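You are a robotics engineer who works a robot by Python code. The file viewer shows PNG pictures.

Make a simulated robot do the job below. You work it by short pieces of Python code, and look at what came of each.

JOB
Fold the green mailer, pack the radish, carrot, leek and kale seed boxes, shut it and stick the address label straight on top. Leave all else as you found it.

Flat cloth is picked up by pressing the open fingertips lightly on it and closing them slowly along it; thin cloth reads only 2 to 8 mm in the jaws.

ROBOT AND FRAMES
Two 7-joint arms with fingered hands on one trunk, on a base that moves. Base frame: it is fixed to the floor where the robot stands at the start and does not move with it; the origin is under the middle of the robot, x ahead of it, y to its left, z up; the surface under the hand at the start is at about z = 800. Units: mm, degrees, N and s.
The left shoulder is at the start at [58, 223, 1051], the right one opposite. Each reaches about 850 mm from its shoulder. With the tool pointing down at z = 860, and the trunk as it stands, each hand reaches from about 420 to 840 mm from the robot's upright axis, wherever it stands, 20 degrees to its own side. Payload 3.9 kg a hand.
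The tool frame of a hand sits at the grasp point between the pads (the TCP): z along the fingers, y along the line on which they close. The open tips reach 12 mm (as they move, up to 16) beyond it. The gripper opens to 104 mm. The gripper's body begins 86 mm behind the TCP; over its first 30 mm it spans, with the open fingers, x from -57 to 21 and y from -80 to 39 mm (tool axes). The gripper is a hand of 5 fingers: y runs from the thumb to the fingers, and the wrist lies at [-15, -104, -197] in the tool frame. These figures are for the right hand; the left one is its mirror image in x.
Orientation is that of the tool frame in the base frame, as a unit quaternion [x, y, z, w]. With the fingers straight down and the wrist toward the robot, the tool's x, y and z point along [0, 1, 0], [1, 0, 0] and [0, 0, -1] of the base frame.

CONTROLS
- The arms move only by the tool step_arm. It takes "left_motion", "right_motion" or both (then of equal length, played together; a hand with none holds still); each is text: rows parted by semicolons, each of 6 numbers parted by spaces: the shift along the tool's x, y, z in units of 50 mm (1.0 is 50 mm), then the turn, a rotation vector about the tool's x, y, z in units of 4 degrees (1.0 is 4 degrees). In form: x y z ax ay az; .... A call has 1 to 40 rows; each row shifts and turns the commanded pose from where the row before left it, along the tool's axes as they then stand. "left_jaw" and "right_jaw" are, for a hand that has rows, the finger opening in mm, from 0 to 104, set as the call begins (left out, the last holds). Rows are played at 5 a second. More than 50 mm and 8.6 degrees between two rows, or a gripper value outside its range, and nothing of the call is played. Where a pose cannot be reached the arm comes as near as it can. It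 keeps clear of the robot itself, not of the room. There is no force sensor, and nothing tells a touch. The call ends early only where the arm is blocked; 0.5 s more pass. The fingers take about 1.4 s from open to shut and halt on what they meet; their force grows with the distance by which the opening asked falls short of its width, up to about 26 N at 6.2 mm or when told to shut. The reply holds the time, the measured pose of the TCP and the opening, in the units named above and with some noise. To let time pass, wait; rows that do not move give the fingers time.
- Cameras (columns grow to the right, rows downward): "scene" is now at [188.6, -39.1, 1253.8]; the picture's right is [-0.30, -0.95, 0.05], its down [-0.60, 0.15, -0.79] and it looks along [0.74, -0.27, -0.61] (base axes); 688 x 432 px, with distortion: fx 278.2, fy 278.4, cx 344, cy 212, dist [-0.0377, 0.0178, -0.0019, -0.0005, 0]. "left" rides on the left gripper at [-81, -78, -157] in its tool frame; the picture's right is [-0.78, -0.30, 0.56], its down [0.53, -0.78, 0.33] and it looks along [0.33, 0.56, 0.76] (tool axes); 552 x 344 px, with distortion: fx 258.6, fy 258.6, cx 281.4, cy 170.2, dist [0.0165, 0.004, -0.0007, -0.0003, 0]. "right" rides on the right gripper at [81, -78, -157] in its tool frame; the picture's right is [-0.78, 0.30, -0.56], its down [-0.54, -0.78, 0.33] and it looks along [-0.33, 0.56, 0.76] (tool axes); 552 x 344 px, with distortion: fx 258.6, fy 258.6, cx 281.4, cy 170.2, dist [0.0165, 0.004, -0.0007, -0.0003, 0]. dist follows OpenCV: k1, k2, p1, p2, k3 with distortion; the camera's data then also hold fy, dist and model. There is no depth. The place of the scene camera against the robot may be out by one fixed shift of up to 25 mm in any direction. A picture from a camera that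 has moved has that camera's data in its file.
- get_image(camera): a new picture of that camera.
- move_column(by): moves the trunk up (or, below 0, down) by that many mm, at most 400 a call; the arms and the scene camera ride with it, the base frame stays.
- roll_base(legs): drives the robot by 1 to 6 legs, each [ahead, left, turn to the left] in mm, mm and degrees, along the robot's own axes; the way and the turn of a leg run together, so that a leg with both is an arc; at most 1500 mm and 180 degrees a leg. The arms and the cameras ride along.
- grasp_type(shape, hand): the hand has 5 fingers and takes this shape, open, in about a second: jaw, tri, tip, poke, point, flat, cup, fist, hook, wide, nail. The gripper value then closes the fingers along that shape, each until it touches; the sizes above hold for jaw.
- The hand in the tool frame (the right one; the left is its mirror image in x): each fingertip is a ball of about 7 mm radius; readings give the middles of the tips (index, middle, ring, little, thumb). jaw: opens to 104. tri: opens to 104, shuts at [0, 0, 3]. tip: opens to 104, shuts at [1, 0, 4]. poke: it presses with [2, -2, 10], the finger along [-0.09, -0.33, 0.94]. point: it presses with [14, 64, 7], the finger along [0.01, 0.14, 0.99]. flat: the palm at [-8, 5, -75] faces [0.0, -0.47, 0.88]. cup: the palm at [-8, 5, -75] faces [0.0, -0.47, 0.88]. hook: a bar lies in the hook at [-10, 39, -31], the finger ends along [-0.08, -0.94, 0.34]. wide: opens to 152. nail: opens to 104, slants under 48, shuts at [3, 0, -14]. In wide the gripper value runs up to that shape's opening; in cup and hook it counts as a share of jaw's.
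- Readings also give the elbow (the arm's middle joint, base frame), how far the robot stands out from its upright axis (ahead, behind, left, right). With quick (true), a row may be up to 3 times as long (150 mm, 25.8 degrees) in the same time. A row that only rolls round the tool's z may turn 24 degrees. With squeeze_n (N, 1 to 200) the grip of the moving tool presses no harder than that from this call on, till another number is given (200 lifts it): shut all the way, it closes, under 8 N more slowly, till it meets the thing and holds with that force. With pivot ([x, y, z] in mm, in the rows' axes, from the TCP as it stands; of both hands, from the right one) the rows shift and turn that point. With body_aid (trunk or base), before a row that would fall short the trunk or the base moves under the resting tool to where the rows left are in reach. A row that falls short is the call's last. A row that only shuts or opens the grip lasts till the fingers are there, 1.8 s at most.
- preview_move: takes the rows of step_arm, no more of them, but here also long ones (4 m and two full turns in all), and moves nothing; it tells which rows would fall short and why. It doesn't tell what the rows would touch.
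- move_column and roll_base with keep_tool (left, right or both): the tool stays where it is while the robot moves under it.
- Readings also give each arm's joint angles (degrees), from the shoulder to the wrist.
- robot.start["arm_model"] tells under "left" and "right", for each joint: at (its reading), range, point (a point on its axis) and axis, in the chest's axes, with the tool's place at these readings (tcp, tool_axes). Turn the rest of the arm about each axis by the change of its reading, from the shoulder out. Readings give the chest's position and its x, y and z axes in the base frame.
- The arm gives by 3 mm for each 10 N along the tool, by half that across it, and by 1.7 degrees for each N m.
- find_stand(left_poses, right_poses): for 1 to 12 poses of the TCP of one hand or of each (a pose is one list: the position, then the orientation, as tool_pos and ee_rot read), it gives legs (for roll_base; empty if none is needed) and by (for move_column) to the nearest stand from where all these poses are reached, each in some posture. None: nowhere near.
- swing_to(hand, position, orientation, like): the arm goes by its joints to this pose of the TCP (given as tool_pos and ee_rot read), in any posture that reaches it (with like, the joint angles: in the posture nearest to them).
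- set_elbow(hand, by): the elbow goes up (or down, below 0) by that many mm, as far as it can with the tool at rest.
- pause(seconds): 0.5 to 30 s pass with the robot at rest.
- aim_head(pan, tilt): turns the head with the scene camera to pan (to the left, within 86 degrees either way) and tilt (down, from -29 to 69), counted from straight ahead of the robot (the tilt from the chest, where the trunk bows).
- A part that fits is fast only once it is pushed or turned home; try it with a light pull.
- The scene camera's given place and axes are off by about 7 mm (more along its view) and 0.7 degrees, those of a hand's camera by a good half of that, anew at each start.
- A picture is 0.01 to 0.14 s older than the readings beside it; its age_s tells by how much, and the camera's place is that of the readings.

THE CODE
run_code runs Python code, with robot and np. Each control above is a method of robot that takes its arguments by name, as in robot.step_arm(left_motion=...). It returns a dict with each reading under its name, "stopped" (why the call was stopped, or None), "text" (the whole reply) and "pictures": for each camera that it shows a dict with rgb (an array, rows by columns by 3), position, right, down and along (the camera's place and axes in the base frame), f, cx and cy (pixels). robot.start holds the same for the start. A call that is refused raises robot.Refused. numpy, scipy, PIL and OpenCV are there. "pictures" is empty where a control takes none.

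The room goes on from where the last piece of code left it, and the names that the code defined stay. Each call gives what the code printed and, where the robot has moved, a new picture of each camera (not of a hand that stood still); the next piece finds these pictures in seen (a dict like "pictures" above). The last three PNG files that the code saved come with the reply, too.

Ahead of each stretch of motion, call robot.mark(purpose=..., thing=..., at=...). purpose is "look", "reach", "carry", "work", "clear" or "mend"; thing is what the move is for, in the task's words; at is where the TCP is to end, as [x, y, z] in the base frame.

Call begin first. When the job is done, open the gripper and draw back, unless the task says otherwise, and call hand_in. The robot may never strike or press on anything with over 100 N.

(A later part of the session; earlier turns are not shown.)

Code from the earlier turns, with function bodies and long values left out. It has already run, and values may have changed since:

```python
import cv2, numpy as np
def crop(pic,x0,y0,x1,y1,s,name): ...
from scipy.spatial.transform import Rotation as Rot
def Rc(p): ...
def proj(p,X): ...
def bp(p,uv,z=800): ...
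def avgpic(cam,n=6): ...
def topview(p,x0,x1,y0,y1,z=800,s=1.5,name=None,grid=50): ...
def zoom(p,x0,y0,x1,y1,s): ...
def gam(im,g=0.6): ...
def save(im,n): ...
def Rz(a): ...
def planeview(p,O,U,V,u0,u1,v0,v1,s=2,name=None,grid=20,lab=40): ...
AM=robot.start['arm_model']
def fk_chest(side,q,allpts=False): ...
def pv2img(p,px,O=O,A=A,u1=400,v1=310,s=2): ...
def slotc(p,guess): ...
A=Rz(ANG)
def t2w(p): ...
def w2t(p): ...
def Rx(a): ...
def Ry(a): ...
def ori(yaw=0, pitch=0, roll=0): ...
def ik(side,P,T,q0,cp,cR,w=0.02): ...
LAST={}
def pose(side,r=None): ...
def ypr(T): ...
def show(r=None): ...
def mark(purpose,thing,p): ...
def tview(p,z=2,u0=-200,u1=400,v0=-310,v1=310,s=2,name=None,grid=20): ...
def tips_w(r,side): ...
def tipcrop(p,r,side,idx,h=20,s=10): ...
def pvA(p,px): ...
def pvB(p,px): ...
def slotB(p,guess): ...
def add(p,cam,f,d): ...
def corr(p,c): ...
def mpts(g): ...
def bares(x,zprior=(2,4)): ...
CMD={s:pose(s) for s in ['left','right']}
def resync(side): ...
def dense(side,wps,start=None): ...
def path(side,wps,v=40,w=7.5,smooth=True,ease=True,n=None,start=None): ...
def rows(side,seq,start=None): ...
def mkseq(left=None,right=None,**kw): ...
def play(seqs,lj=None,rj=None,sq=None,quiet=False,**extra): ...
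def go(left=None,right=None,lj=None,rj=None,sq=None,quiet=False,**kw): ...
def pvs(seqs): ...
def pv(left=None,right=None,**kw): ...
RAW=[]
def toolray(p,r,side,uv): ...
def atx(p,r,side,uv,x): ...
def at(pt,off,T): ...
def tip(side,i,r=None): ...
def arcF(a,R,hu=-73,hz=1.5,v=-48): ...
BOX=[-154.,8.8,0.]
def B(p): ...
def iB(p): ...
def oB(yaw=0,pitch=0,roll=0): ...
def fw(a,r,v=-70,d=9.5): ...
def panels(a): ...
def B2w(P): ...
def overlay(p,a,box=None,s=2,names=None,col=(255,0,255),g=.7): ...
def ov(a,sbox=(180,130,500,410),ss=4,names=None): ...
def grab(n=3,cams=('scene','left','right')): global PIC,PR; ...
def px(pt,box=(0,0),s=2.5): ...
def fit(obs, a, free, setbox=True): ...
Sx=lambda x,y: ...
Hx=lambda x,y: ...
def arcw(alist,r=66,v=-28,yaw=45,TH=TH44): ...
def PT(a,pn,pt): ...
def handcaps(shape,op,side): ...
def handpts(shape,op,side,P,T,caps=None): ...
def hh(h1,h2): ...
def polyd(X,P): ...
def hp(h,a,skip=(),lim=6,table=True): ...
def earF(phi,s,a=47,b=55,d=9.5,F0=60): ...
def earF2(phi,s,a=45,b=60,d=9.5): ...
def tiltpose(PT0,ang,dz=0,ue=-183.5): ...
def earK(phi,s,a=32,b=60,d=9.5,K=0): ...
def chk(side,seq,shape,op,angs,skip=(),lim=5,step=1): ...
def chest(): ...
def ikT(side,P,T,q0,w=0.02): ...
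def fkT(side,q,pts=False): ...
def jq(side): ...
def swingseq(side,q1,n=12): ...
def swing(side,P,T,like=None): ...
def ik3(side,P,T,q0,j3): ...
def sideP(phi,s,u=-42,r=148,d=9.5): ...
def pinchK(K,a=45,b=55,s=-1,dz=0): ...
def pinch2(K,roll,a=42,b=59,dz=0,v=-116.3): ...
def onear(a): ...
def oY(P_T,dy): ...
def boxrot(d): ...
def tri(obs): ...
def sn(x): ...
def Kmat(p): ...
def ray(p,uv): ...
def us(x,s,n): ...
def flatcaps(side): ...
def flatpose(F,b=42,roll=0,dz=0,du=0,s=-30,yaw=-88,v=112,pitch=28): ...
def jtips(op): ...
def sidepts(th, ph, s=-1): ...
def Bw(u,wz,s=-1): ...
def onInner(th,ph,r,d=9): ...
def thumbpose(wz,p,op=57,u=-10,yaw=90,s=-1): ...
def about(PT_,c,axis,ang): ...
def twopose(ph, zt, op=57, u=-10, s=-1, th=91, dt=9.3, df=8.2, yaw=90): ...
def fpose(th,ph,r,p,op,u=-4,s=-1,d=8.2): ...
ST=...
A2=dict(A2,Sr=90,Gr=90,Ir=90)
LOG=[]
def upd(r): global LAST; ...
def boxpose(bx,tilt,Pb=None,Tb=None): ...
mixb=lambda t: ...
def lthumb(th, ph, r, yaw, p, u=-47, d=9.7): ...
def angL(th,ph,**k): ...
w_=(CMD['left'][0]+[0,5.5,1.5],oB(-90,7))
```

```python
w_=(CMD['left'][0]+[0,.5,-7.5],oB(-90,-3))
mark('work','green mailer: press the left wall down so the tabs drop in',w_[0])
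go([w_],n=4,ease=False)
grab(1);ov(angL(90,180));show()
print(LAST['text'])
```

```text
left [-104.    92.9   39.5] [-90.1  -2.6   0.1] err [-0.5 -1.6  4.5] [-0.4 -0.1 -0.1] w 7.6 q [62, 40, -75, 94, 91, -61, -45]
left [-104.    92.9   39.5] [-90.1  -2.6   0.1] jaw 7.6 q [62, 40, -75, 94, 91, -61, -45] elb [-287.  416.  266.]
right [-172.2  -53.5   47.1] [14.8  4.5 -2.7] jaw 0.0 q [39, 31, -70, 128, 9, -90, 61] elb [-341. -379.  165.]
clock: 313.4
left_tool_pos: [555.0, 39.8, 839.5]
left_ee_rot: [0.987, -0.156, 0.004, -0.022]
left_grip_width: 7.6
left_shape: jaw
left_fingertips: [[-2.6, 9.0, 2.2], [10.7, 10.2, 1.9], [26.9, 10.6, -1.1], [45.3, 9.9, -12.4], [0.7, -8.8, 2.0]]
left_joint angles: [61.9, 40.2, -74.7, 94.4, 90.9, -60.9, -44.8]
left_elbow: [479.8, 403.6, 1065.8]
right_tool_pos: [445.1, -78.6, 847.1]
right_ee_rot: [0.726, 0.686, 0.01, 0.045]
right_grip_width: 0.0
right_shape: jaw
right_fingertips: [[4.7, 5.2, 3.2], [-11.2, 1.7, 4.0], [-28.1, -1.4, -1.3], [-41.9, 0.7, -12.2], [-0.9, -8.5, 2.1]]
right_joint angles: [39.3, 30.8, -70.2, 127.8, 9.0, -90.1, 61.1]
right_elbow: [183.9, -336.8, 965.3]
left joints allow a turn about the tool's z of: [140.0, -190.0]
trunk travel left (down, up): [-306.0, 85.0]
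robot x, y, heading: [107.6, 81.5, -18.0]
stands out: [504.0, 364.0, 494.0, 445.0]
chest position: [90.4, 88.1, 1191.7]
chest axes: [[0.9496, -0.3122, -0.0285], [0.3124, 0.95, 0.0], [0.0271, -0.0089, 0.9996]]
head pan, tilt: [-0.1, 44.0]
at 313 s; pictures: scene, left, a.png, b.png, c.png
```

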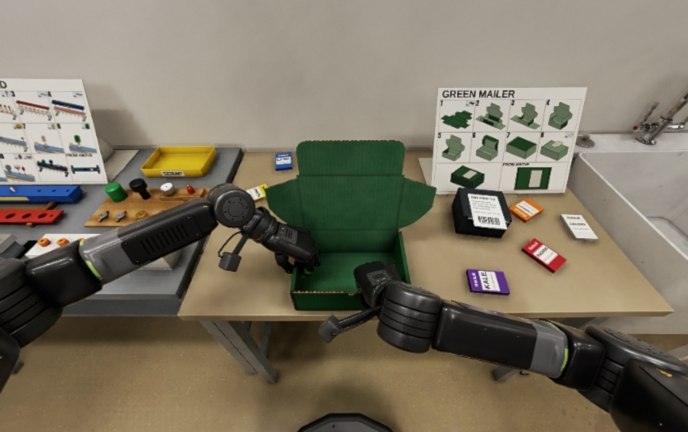

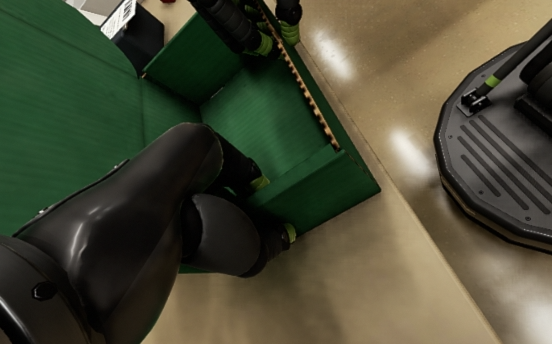

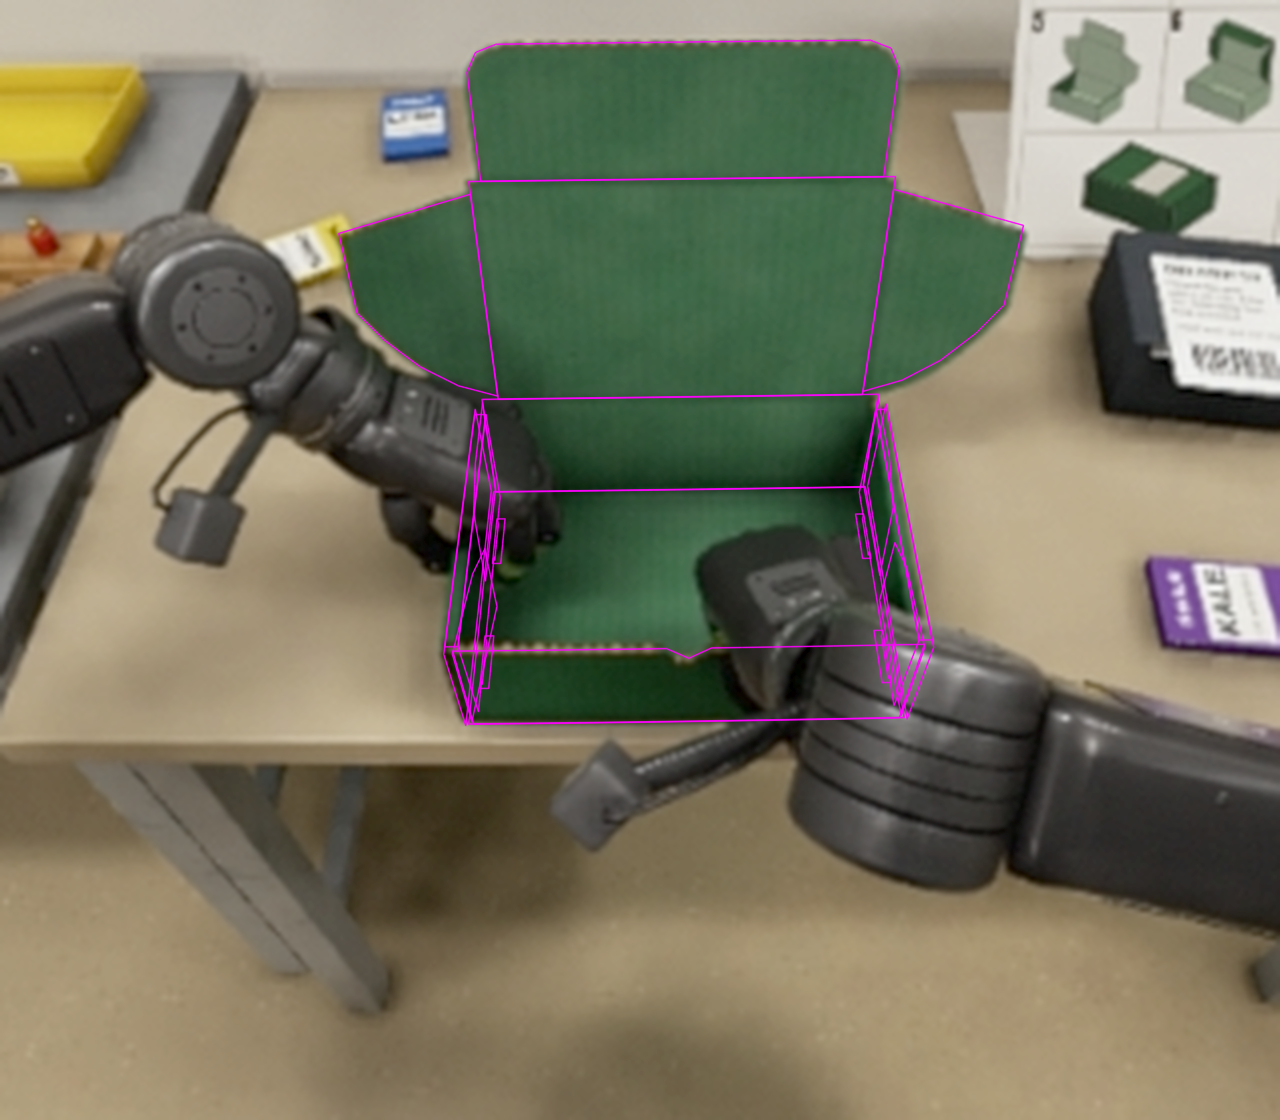

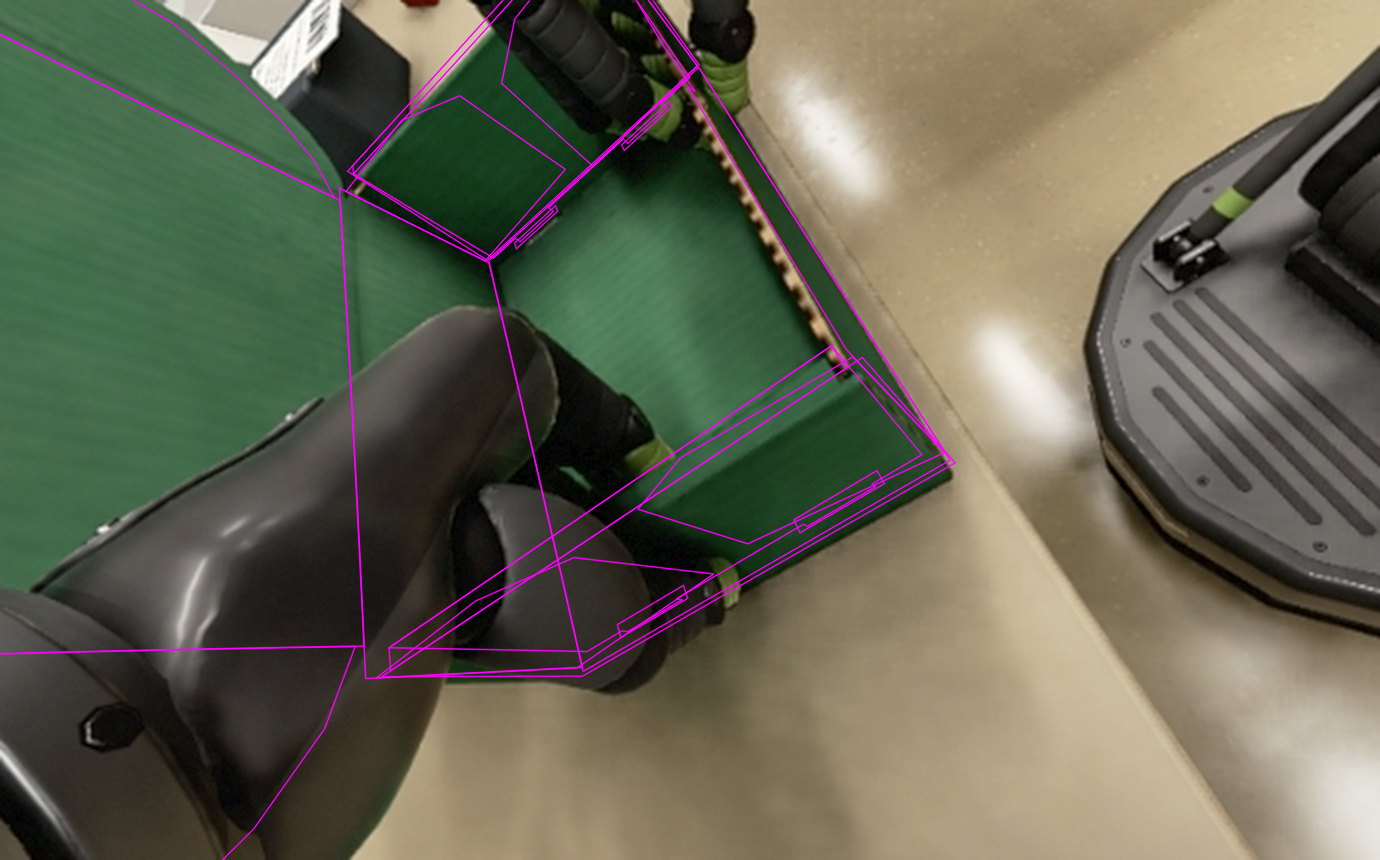

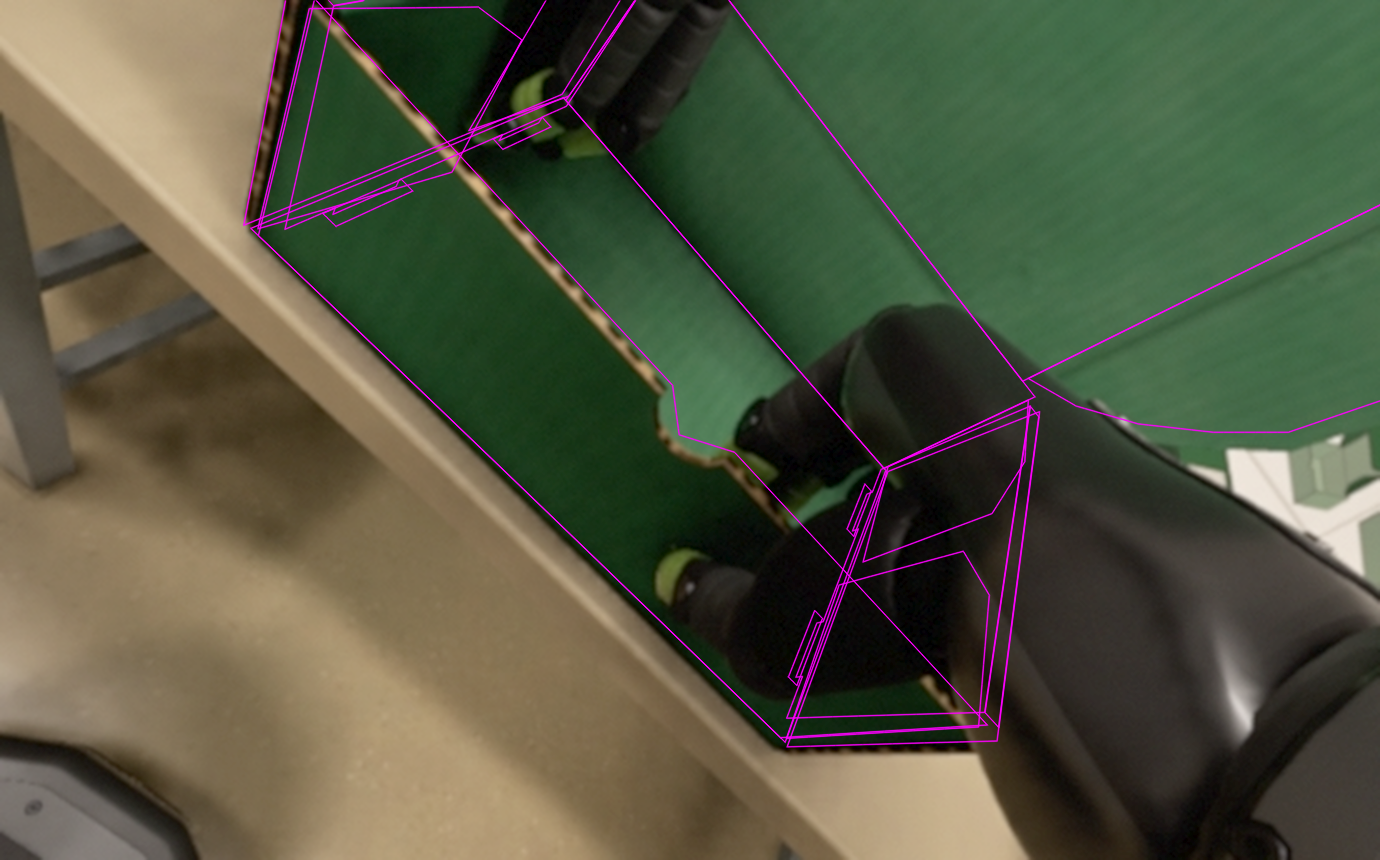

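```python
P0=CMD['left'][0].copy();T0=CMD['left'][1]
play({'left':[(P0+[0,-1,-2],T0),(P0+[0,-1,-2],T0),(P0+[0,-2,1],T0),(P0+[0,-2,4],T0)]})
mark('clear','green mailer: left wall',P0+[0,-6,4])
go([(P0+[0,-6,4],oB(-90,-2))],lj=26,n=3,ease=False)
BOX[1]+=1.5
grab(1);ov(angL(90,180));show()
```

```text
left [-104.    92.6   39.7] [-90.2  -2.9   0. ] err [-0.5  0.1  0.7] [-0.1 -0.  -0.2] w 7.6 q [62, 40, -75, 94, 91, -61, -44]
left [-104.1   88.2   38.7] [-90.   -1.7  -0. ] err [-0.6 -0.3 -0.3] [-0.3  0.  -0. ] w 26.1 q [61, 40, -74, 94, 91, -61, -45]
left [-104.1   88.2   38.7] [-90.   -1.7  -0. ] jaw 26.1 q [61, 40, -74, 94, 91, -61, -45] elb [-288.  415.  262.]
right [-171.7  -54.2   47.5] [14.7  4.5 -3. ] jaw 0.0 q [39, 31, -70, 128, 9, -90, 61] elb [-341. -379.  165.]
at 316 s; pictures: scene, left, a.png, b.png, c.png
```

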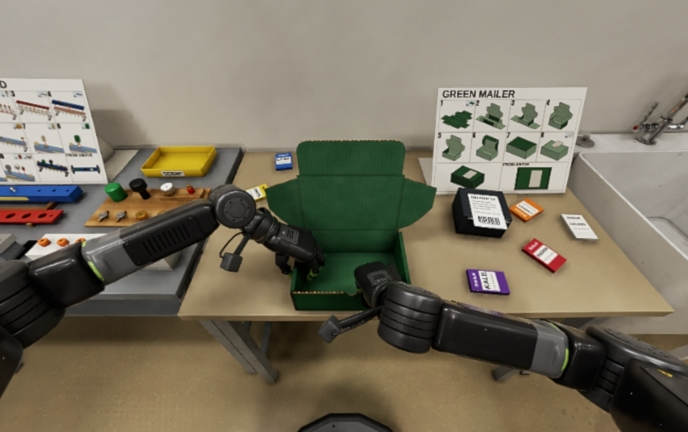

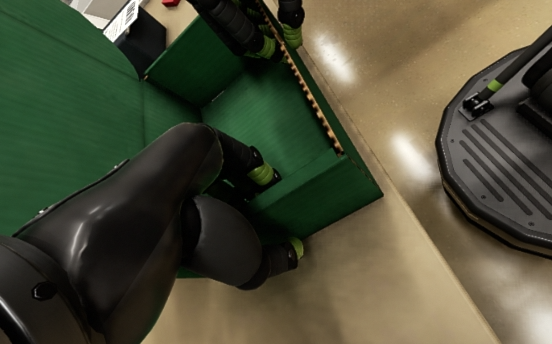

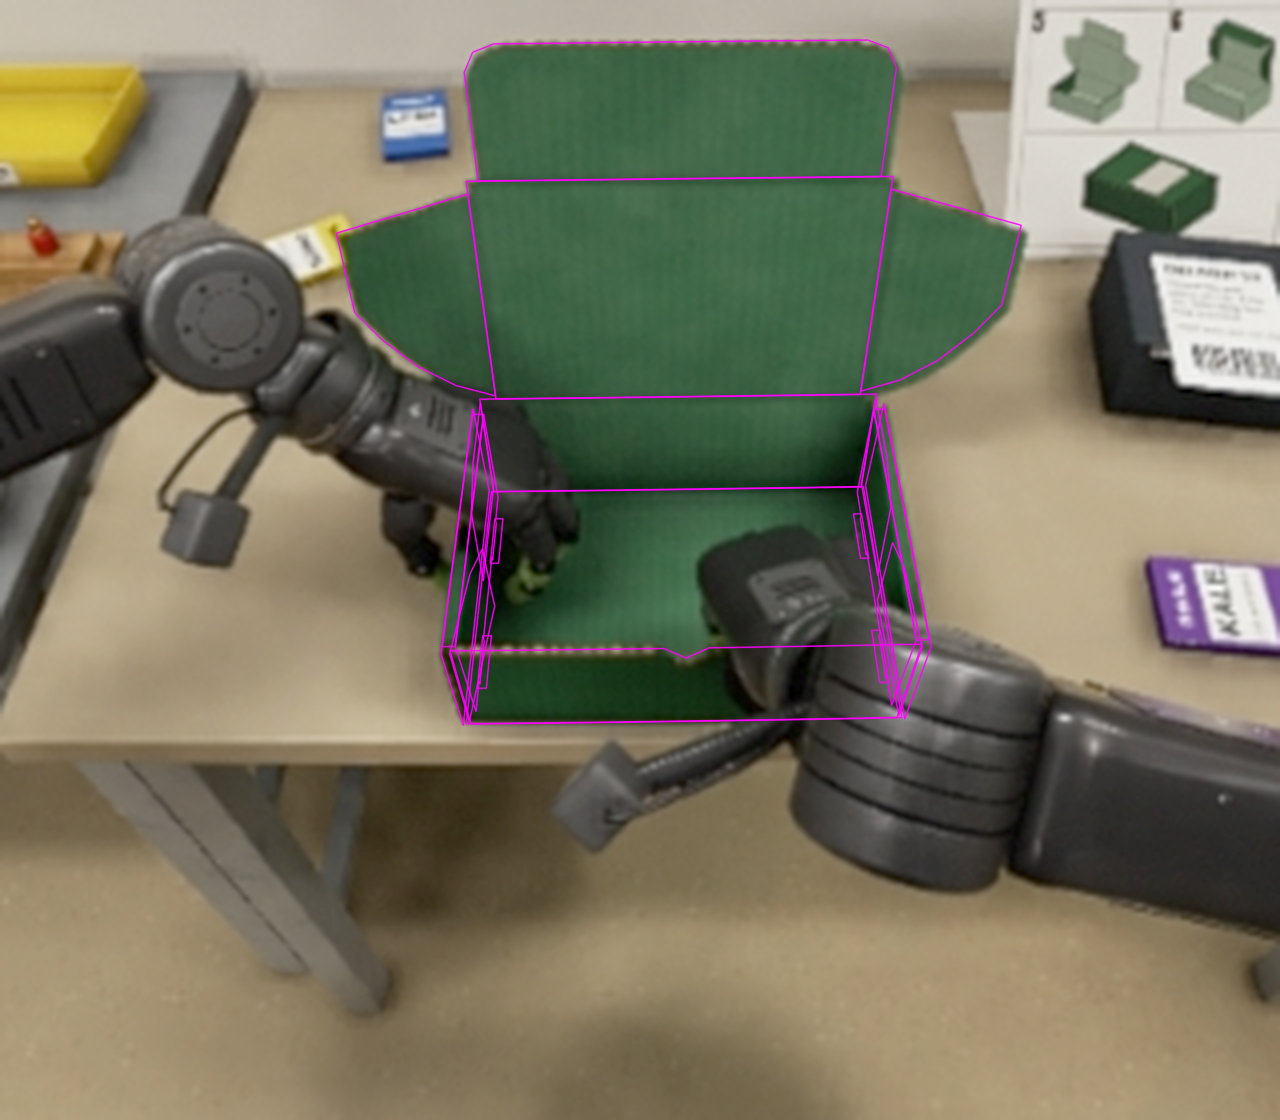

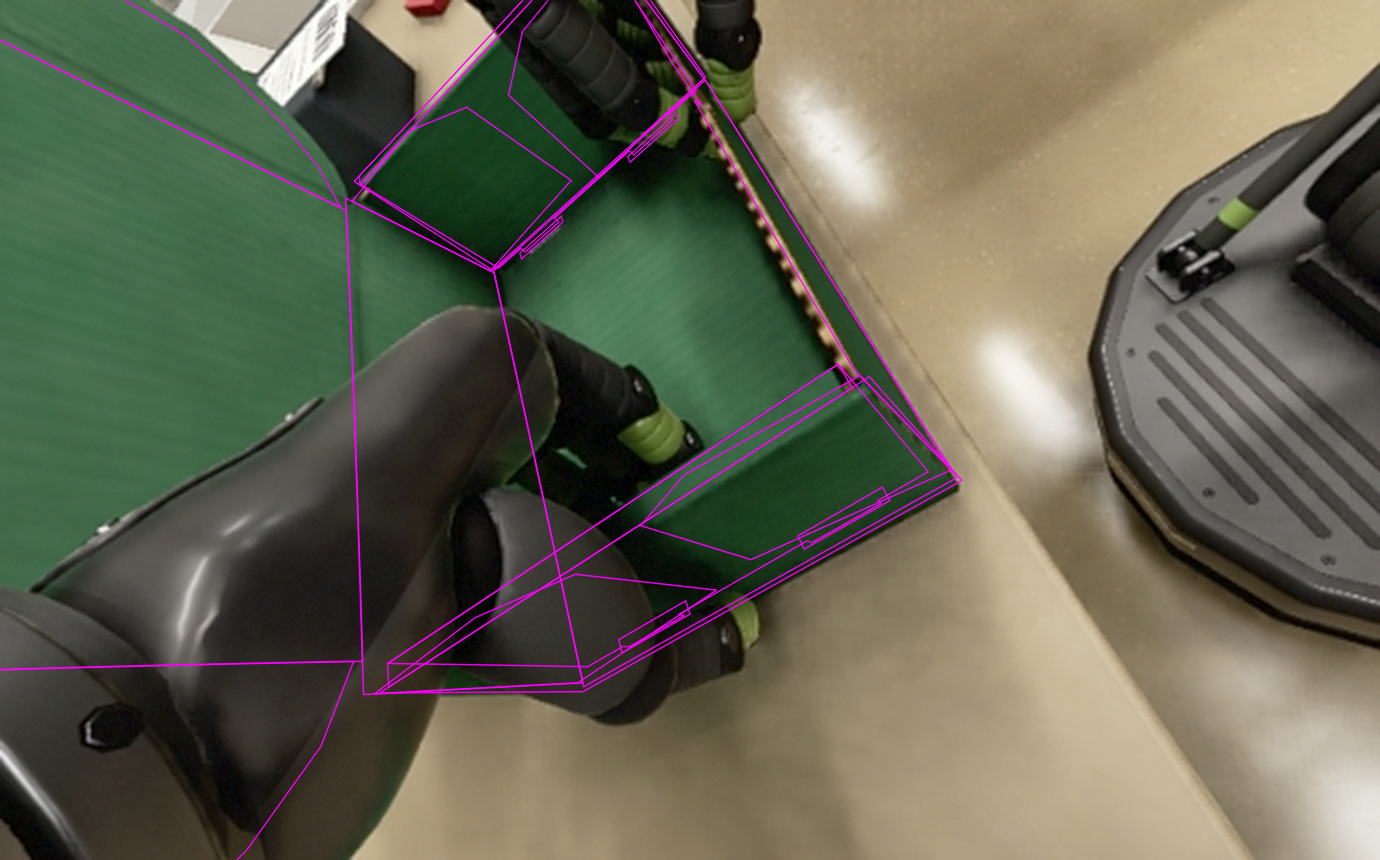

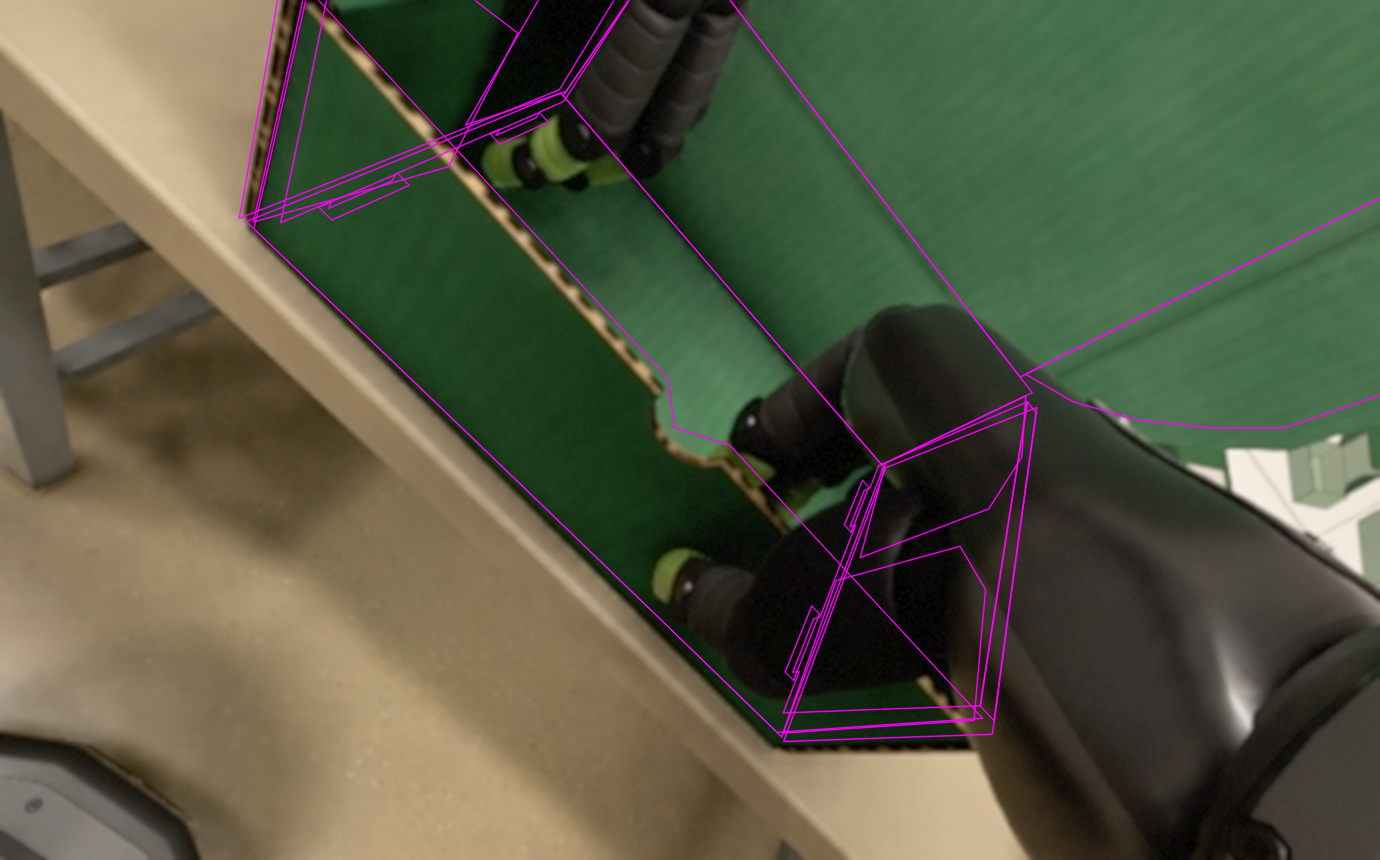

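```python
grab(6)
import PIL.Image as PI
def crop(cam,box,s,g=.5):
    im=PI.fromarray(np.clip(255*(np.asarray(PIC[cam]['rgb'],float)/255)**g,0,255).astype('uint8')).crop(box)
    return im.resize((im.width*s,im.height*s),PI.BICUBIC)
crop('scene',(280,220,420,320),9).save('a.png');crop('right',(90,0,310,130),6).save('b.png');crop('left',(130,0,330,130),6).save('c.png')
```

```text
at 316 s; pictures: a.png, b.png, c.png
```

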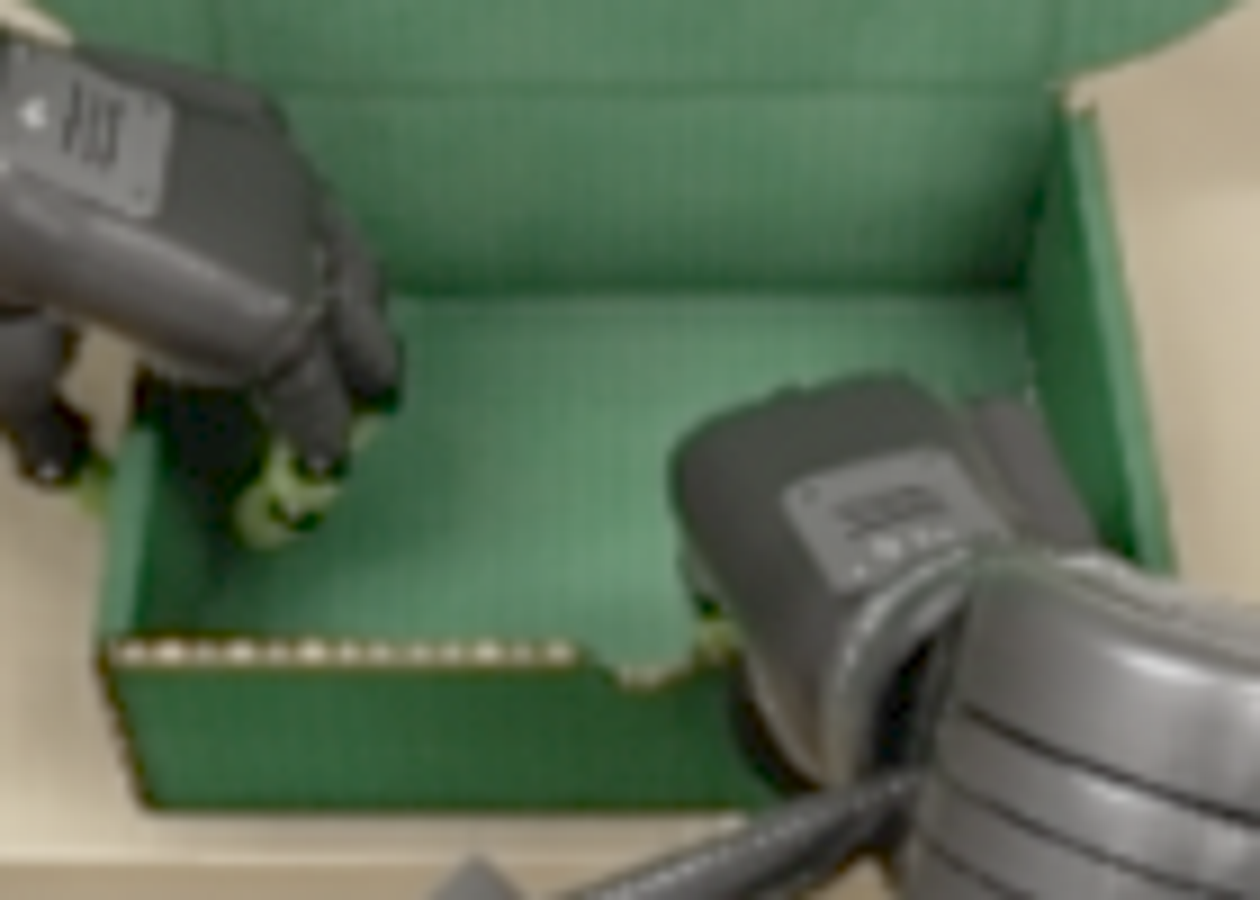

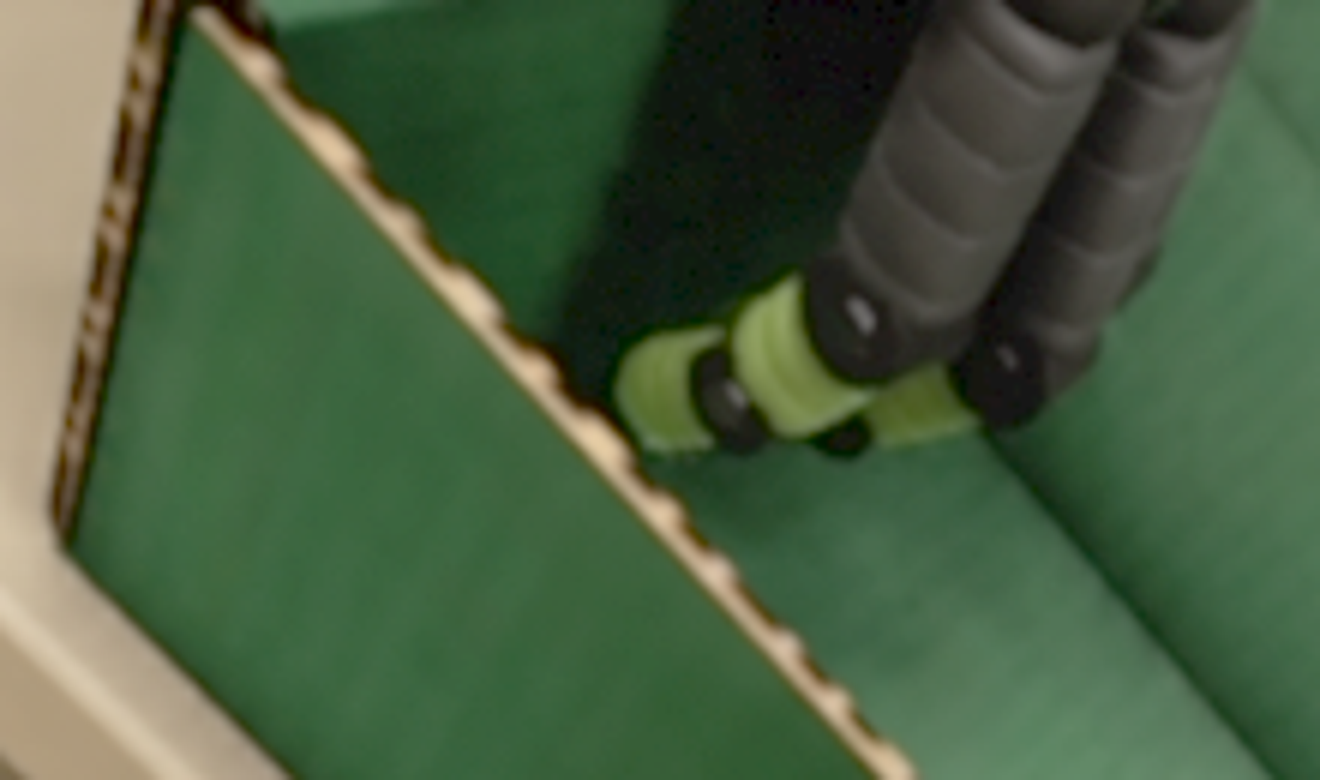

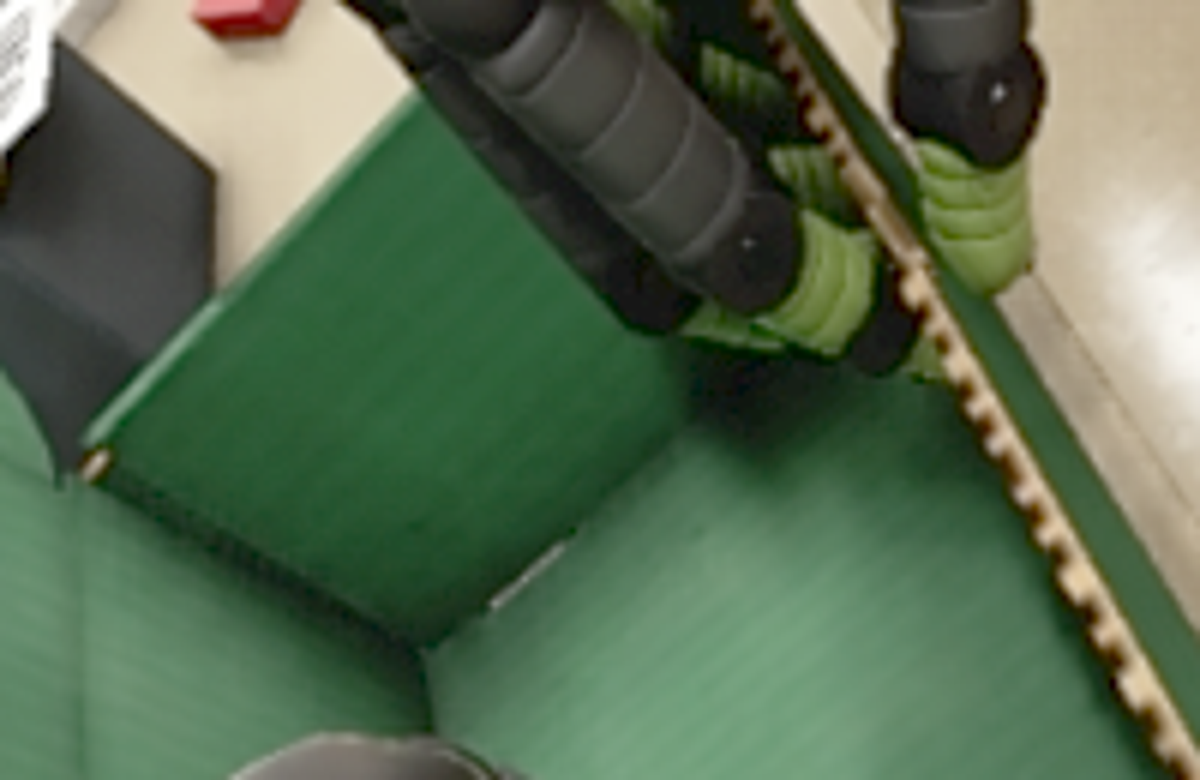

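```python
print([l for t in LOG for l in t.split('\n') if 'click' in l.lower()])
grab(10)
crop('scene',(440,170,610,305),8,.8).save('a.png');crop('scene',(225,135,325,215),12,.8).save('b.png')
print(AM['left']['range'])
```

```text
[]
[[-66.0, 170.0], [-23.0, 147.0], [-147.0, 147.0], [2.0, 144.0], [-164.0, 164.0], [-115.0, 115.0], [-172.0, 172.0]]
at 316 s; pictures: a.png, b.png
```

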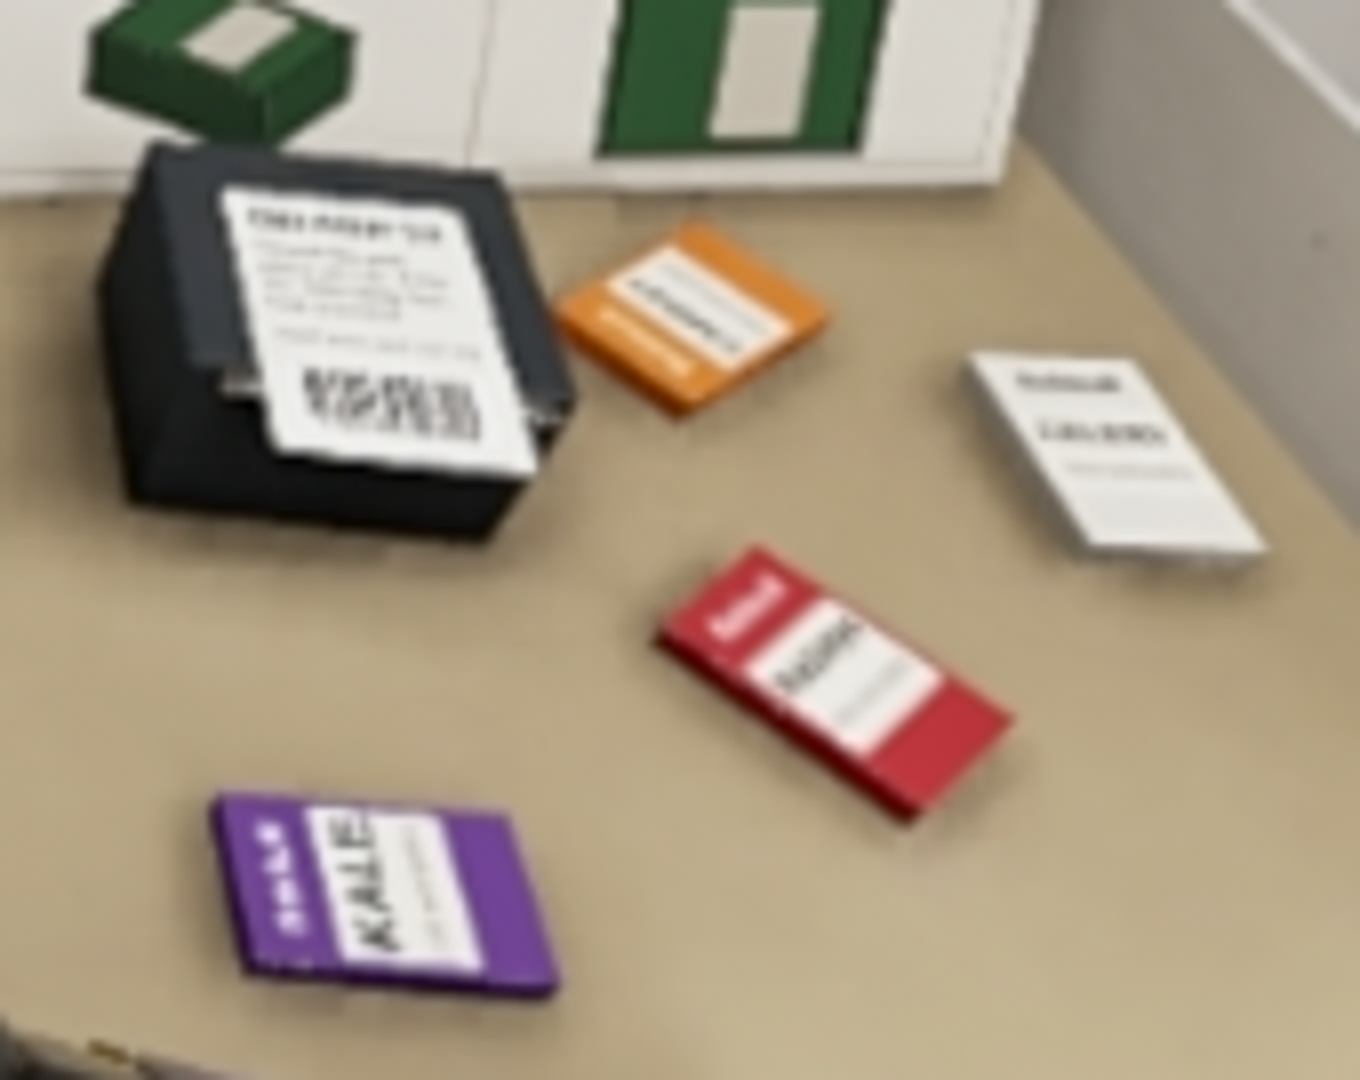

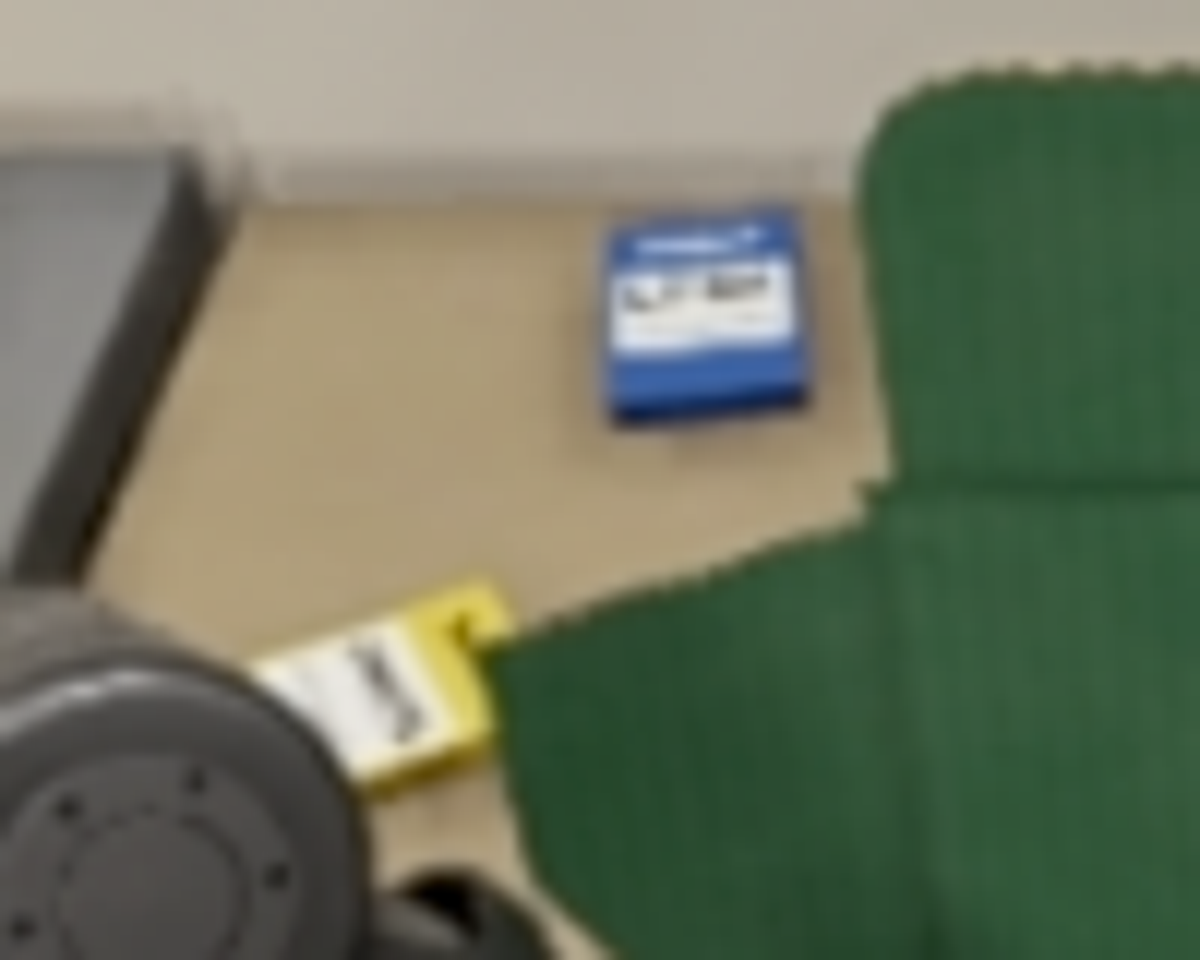

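```python
ca=lambda x,y:np.array([440+(x+.5)/8-.5,170+(y+.5)/8-.5]);cb=lambda x,y:np.array([225+(x+.5)/12-.5,135+(y+.5)/12-.5])
Sp=PIC['scene']
def bz(uv,z,p=None): return w2t(bp(p or Sp,np.array(uv,float),800+z)).ravel()
def hgt(top,bot,p=None):
    b=bz(bot,.5,p);zs=np.arange(2,120,.5);d=[np.linalg.norm(bz(top,z,p)[:2]-b[:2]) for z in zs];return zs[np.argmin(d)],round(min(d),1)
print('rad',hgt(ca(920,808),ca(908,828)),hgt(ca(661,626),ca(655,645)))
print('car',hgt(ca(686,402),ca(678,422)))
print('kale',hgt(ca(254,963),ca(243,978)))
print('leek',hgt(cb(609,402),cb(613,428)),hgt(cb(808,382),cb(810,408)))
def rect(cs,z,p=None):
    X=np.array([bz(c,z,p) for c in cs])[:,:2];c=X.mean(0);e1=(X[1]-X[0]+X[2]-X[3])/2;e2=(X[3]-X[0]+X[2]-X[1])/2
    print(X.round(0).tolist(),'c',c.round(1),'len',np.linalg.norm(e1).round(1),np.linalg.norm(e2).round(1),'ang',np.degrees(np.arctan2(e1[1],e1[0])).round(1),np.degrees(np.arctan2(e2[1],e2[0])).round(1));return c
rect([ca(661,626),ca(755,542),ca(1018,717),ca(920,808)],14)
rect([ca(686,402),ca(835,313),ca(697,215),ca(556,305)],14)
rect([ca(254,963),ca(220,792),ca(512,810),ca(562,985)],14)
rect([cb(609,402),cb(606,222),cb(798,203),cb(808,382)],14)
print('table back',bz(cb(240,207),.5),bz(cb(850,200),.5))
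print('disp',hgt(ca(190,365),ca(130,505)),bz(ca(130,505),.5),bz(ca(487,545),.5),bz(ca(100,280),.5))
for z in (60,70,80): rect([ca(277,452),ca(222,187),ca(458,207),ca(540,472)],z)
print('sign',bz(ca(0,200),.5),bz(ca(1000,185),.5))
```

```text
rad (np.float64(10.0), np.float64(1.5)) (np.float64(9.0), np.float64(1.9))
car (np.float64(10.0), np.float64(1.5))
kale (np.float64(9.5), np.float64(0.2))
leek (np.float64(9.5), np.float64(0.5)) (np.float64(9.5), np.float64(0.7))
[[-26.0, -461.0], [7.0, -508.0], [-63.0, -556.0], [-94.0, -509.0]] c [ -43.9 -508.4] len 56.7 83.7 ang -55.8 -145.0
[[68.0, -513.0], [110.0, -587.0], [162.0, -561.0], [116.0, -487.0]] c [ 113.8 -537.3] len 85.9 56.1 ang -59.4 27.6
[[-138.0, -294.0], [-83.0, -302.0], [-91.0, -386.0], [-147.0, -378.0]] c [-115.1 -340. ] len 56.3 84.9 ang -8.3 -95.8
[[313.0, 214.0], [400.0, 229.0], [409.0, 173.0], [321.0, 160.0]] c [360.7 194. ] len 88.3 55.7 ang 9.2 -81.5
table back [430.57294701 348.46032208   0.5       ] [429.78689327 161.72741399   0.5       ]
disp (np.float64(69.5), np.float64(0.8)) [  37.66208993 -313.26125293    0.5       ] [  17.96896515 -428.27253142    0.5       ] [ 144.95311436 -333.1183973     0.5       ]
[[9.0, -334.0], [130.0, -355.0], [119.0, -434.0], [-0.0, -413.0]] c [  64.6 -384.3] len 121.9 79.8 ang -10.1 -97.7
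[[1.0, -328.0], [120.0, -349.0], [108.0, -426.0], [-9.0, -405.0]] c [  55.1 -377. ] len 119.6 78.3 ang -10.1 -97.7
[[-8.0, -322.0], [109.0, -342.0], [98.0, -418.0], [-17.0, -398.0]] c [  45.5 -369.8] len 117.2 76.7 ang -10.1 -97.7
sign [ 188.96564199 -306.66440679    0.5       ] [ 190.39616762 -702.21787625    0.5       ]
at 316 s; pictures: none, as the robot has not moved
```

```python
RAD=rect([ca(661,626),ca(755,542),ca(1018,717),ca(920,808)],10)
CAR=rect([ca(686,402),ca(835,313),ca(697,215),ca(556,305)],10)
KAL=rect([ca(254,963),ca(220,792),ca(512,810),ca(562,985)],10)
LEK=rect([cb(609,402),cb(606,222),cb(798,203),cb(808,382)],10)
A3=dict(A2,Sl=90,Gl=90,Il=90,eFl=90,eKl=90)
PR,TR=CMD['right'];PL,TL=CMD['left']
Trad=ori(-55.5,1);Prad=np.r_[RAD,12.5]+Trad@[5,0,0]
Rw=[(PR+[0,0,30],TR),(PR+[0,-6,68],TR),(np.array([-150,-170,135.]),ori(5,2)),(np.array([-95,-380,140.]),ori(-30,1)),(Prad+[-6,8,122],Trad)]
Lw=[(PL+[0,0,35],TL),(PL+[0,6,72],TL),(np.array([-85,205,132.]),ori(-88,0,8)),(np.array([0,255,135.]),ori(-85,0,18)),(np.array([135,205,135.]),ori(-81,0,29))]
sq_=mkseq(Lw,Rw,v=42)
sq_={s:[CMD[s]]+q for s,q in sq_.items()}
pvs(sq_)
chk('right',sq_['right'],'jaw',76,A3,lim=8);chk('left',sq_['left'],'jaw',26,A3,lim=8)
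def w_pose(P,T): return [float(x) for x in t2w(P)]+[float(x) for x in Rot.from_matrix(A@T).as_quat()]
r=robot.find_stand(left_poses=[w_pose(np.r_[LEK,12]-[6,0,0],ori(-81,0,30))]);print(r['text'])
r=robot.find_stand(right_poses=[w_pose(np.r_[CAR,12],ori(-60,0,0))]);print(r['text'])
r=robot.find_stand(right_poses=[w_pose(np.r_[CAR,12],ori(29,0,0))]);print(r['text'])
```

```text
[[-23.0, -464.0], [10.0, -511.0], [-60.0, -560.0], [-91.0, -512.0]] c [ -41.2 -511.9] len 57.1 84.3 ang -55.8 -145.0
[[72.0, -517.0], [114.0, -592.0], [166.0, -565.0], [120.0, -491.0]] c [ 117.7 -541. ] len 86.5 56.5 ang -59.4 27.6
[[-136.0, -296.0], [-81.0, -304.0], [-89.0, -389.0], [-145.0, -381.0]] c [-112.8 -342.3] len 56.7 85.5 ang -8.3 -95.8
[[318.0, 216.0], [406.0, 231.0], [414.0, 174.0], [326.0, 161.0]] c [366.3 195.4] len 88.9 56.1 ang 9.2 -81.5
16 rows: every row is in reach
left fingertips at the last pose, as now bent (base frame): [[810.0, 54.0, 930.0], [825.0, 52.0, 938.0], [837.0, 50.0, 950.0], [844.0, 46.0, 967.0], [821.0, 94.0, 933.0]]
right fingertips at the last pose, as now bent (base frame): [[437.0, -548.0, 929.0], [421.0, -550.0, 929.0], [402.0, -551.0, 934.0], [390.0, -557.0, 945.0], [429.0, -537.0, 931.0]]
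0 [ -6. 112.  39.] {('thT', 'eFl'): 7, ('thT', 'Sl'): 3}
1 [ -6. 112.  53.] {('thT', 'eFl'): 7, ('thT', 'Sl'): 3}
2 [ -6. 112.  81.] {('thT', 'Sl'): 4, ('thT', 'Gl'): 4}
legs: [[300.0, 0.0, 0.0]]
by: -100.0
legs: [[75.0, -75.0, 0.0]]
by: -100.0
legs: [[150.0, -150.0, 0.0]]
by: 0.0
at 316 s; pictures: scene
```

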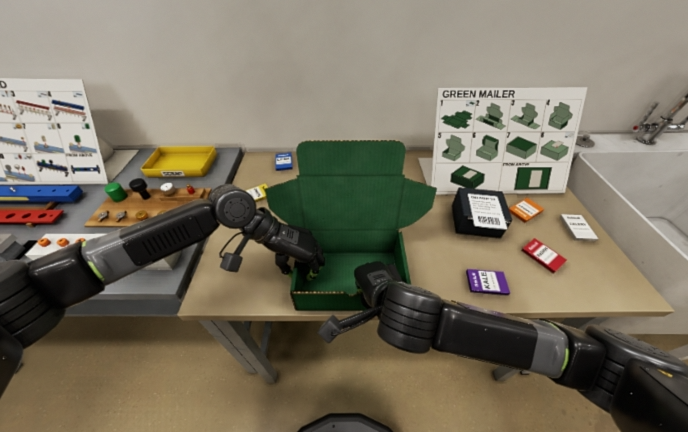

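```python
for k in ('chest position','chest axes','trunk travel left (down, up)','stands out','robot x, y, heading'): print(k,robot.start.get(k),LAST[k])
seen_=set()
for p_,l_ in RAW:
    k=(round(l_['chest position'][2]/15),)
    if k not in seen_:
        seen_.add(k);x,y,h=l_['robot x, y, heading'];print(l_['chest position'],(Rz(-h)@(np.array(l_['chest position'])-[x,y,0])).round(0),l_['chest axes'][0],l_['stands out'])
print(AM['left'])
print(w2t(np.r_[LAST['robot x, y, heading'][:2],800]))
```

```text
chest position [18.5, -1.4, 1056.7] [90.5, 88.2, 1191.6]
chest axes [[0.9859, 0.0003, -0.1672], [0.0, 1.0, 0.0017], [0.1672, -0.0017, 0.9859]] [[0.9496, -0.3122, -0.0286], [0.3123, 0.95, -0.0002], [0.0272, -0.0088, 0.9996]]
trunk travel left (down, up) [-175.0, 216.0] [-306.0, 85.0]
stands out [552.0, 424.0, 364.0, 575.0] [505.0, 364.0, 493.0, 446.0]
robot x, y, heading [2.5, 1.4, 0.2] [107.6, 81.5, -18.0]
[89.5, 88.5, 1190.6] [ -19.    1. 1191.] [0.9496, -0.3122, -0.0294] [553.0, 365.0, 456.0, 444.0]
[87.5, 89.6, 1192.9] [ -22.    2. 1193.] [0.9496, -0.3124, -0.0265] [457.0, 364.0, 602.0, 469.0]
{'at': [110.81, 16.18, -59.84, 101.74, 68.08, -115.16, 73.99], 'range': [[-66.0, 170.0], [-23.0, 147.0], [-147.0, 147.0], [2.0, 144.0], [-164.0, 164.0], [-115.0, 115.0], [-172.0, 172.0]], 'point': [[39.2, 155.4, 0.3], [39.2, 224.9, 0.1], [127.4, 252.3, 33.7], [334.2, 299.7, 123.1], [338.6, 217.7, 178.1], [310.3, 39.0, 275.9], [350.3, 38.9, 238.1]], 'axis': [[-0.0003, -1.0, 0.0017], [-0.3559, 0.0017, 0.9345], [-0.8976, -0.2789, -0.3414], [0.4384, -0.484, -0.7573], [0.1377, 0.8688, -0.4756], [-0.6603, -0.2774, -0.6979], [-0.7268, 0.0019, 0.6869]], 'slides': [False, False, False, False, False, False, False], 'tcp': [446.2, 23.5, 98.9], 'tool_axes': [[0.0002, 1.0, -0.0025], [0.986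, 0.0002, 0.167], [0.167, -0.0025, -0.9859]]}
[-542.55809007   -4.89580383    0.        ]
at 316 s; pictures: none, as the robot has not moved
```

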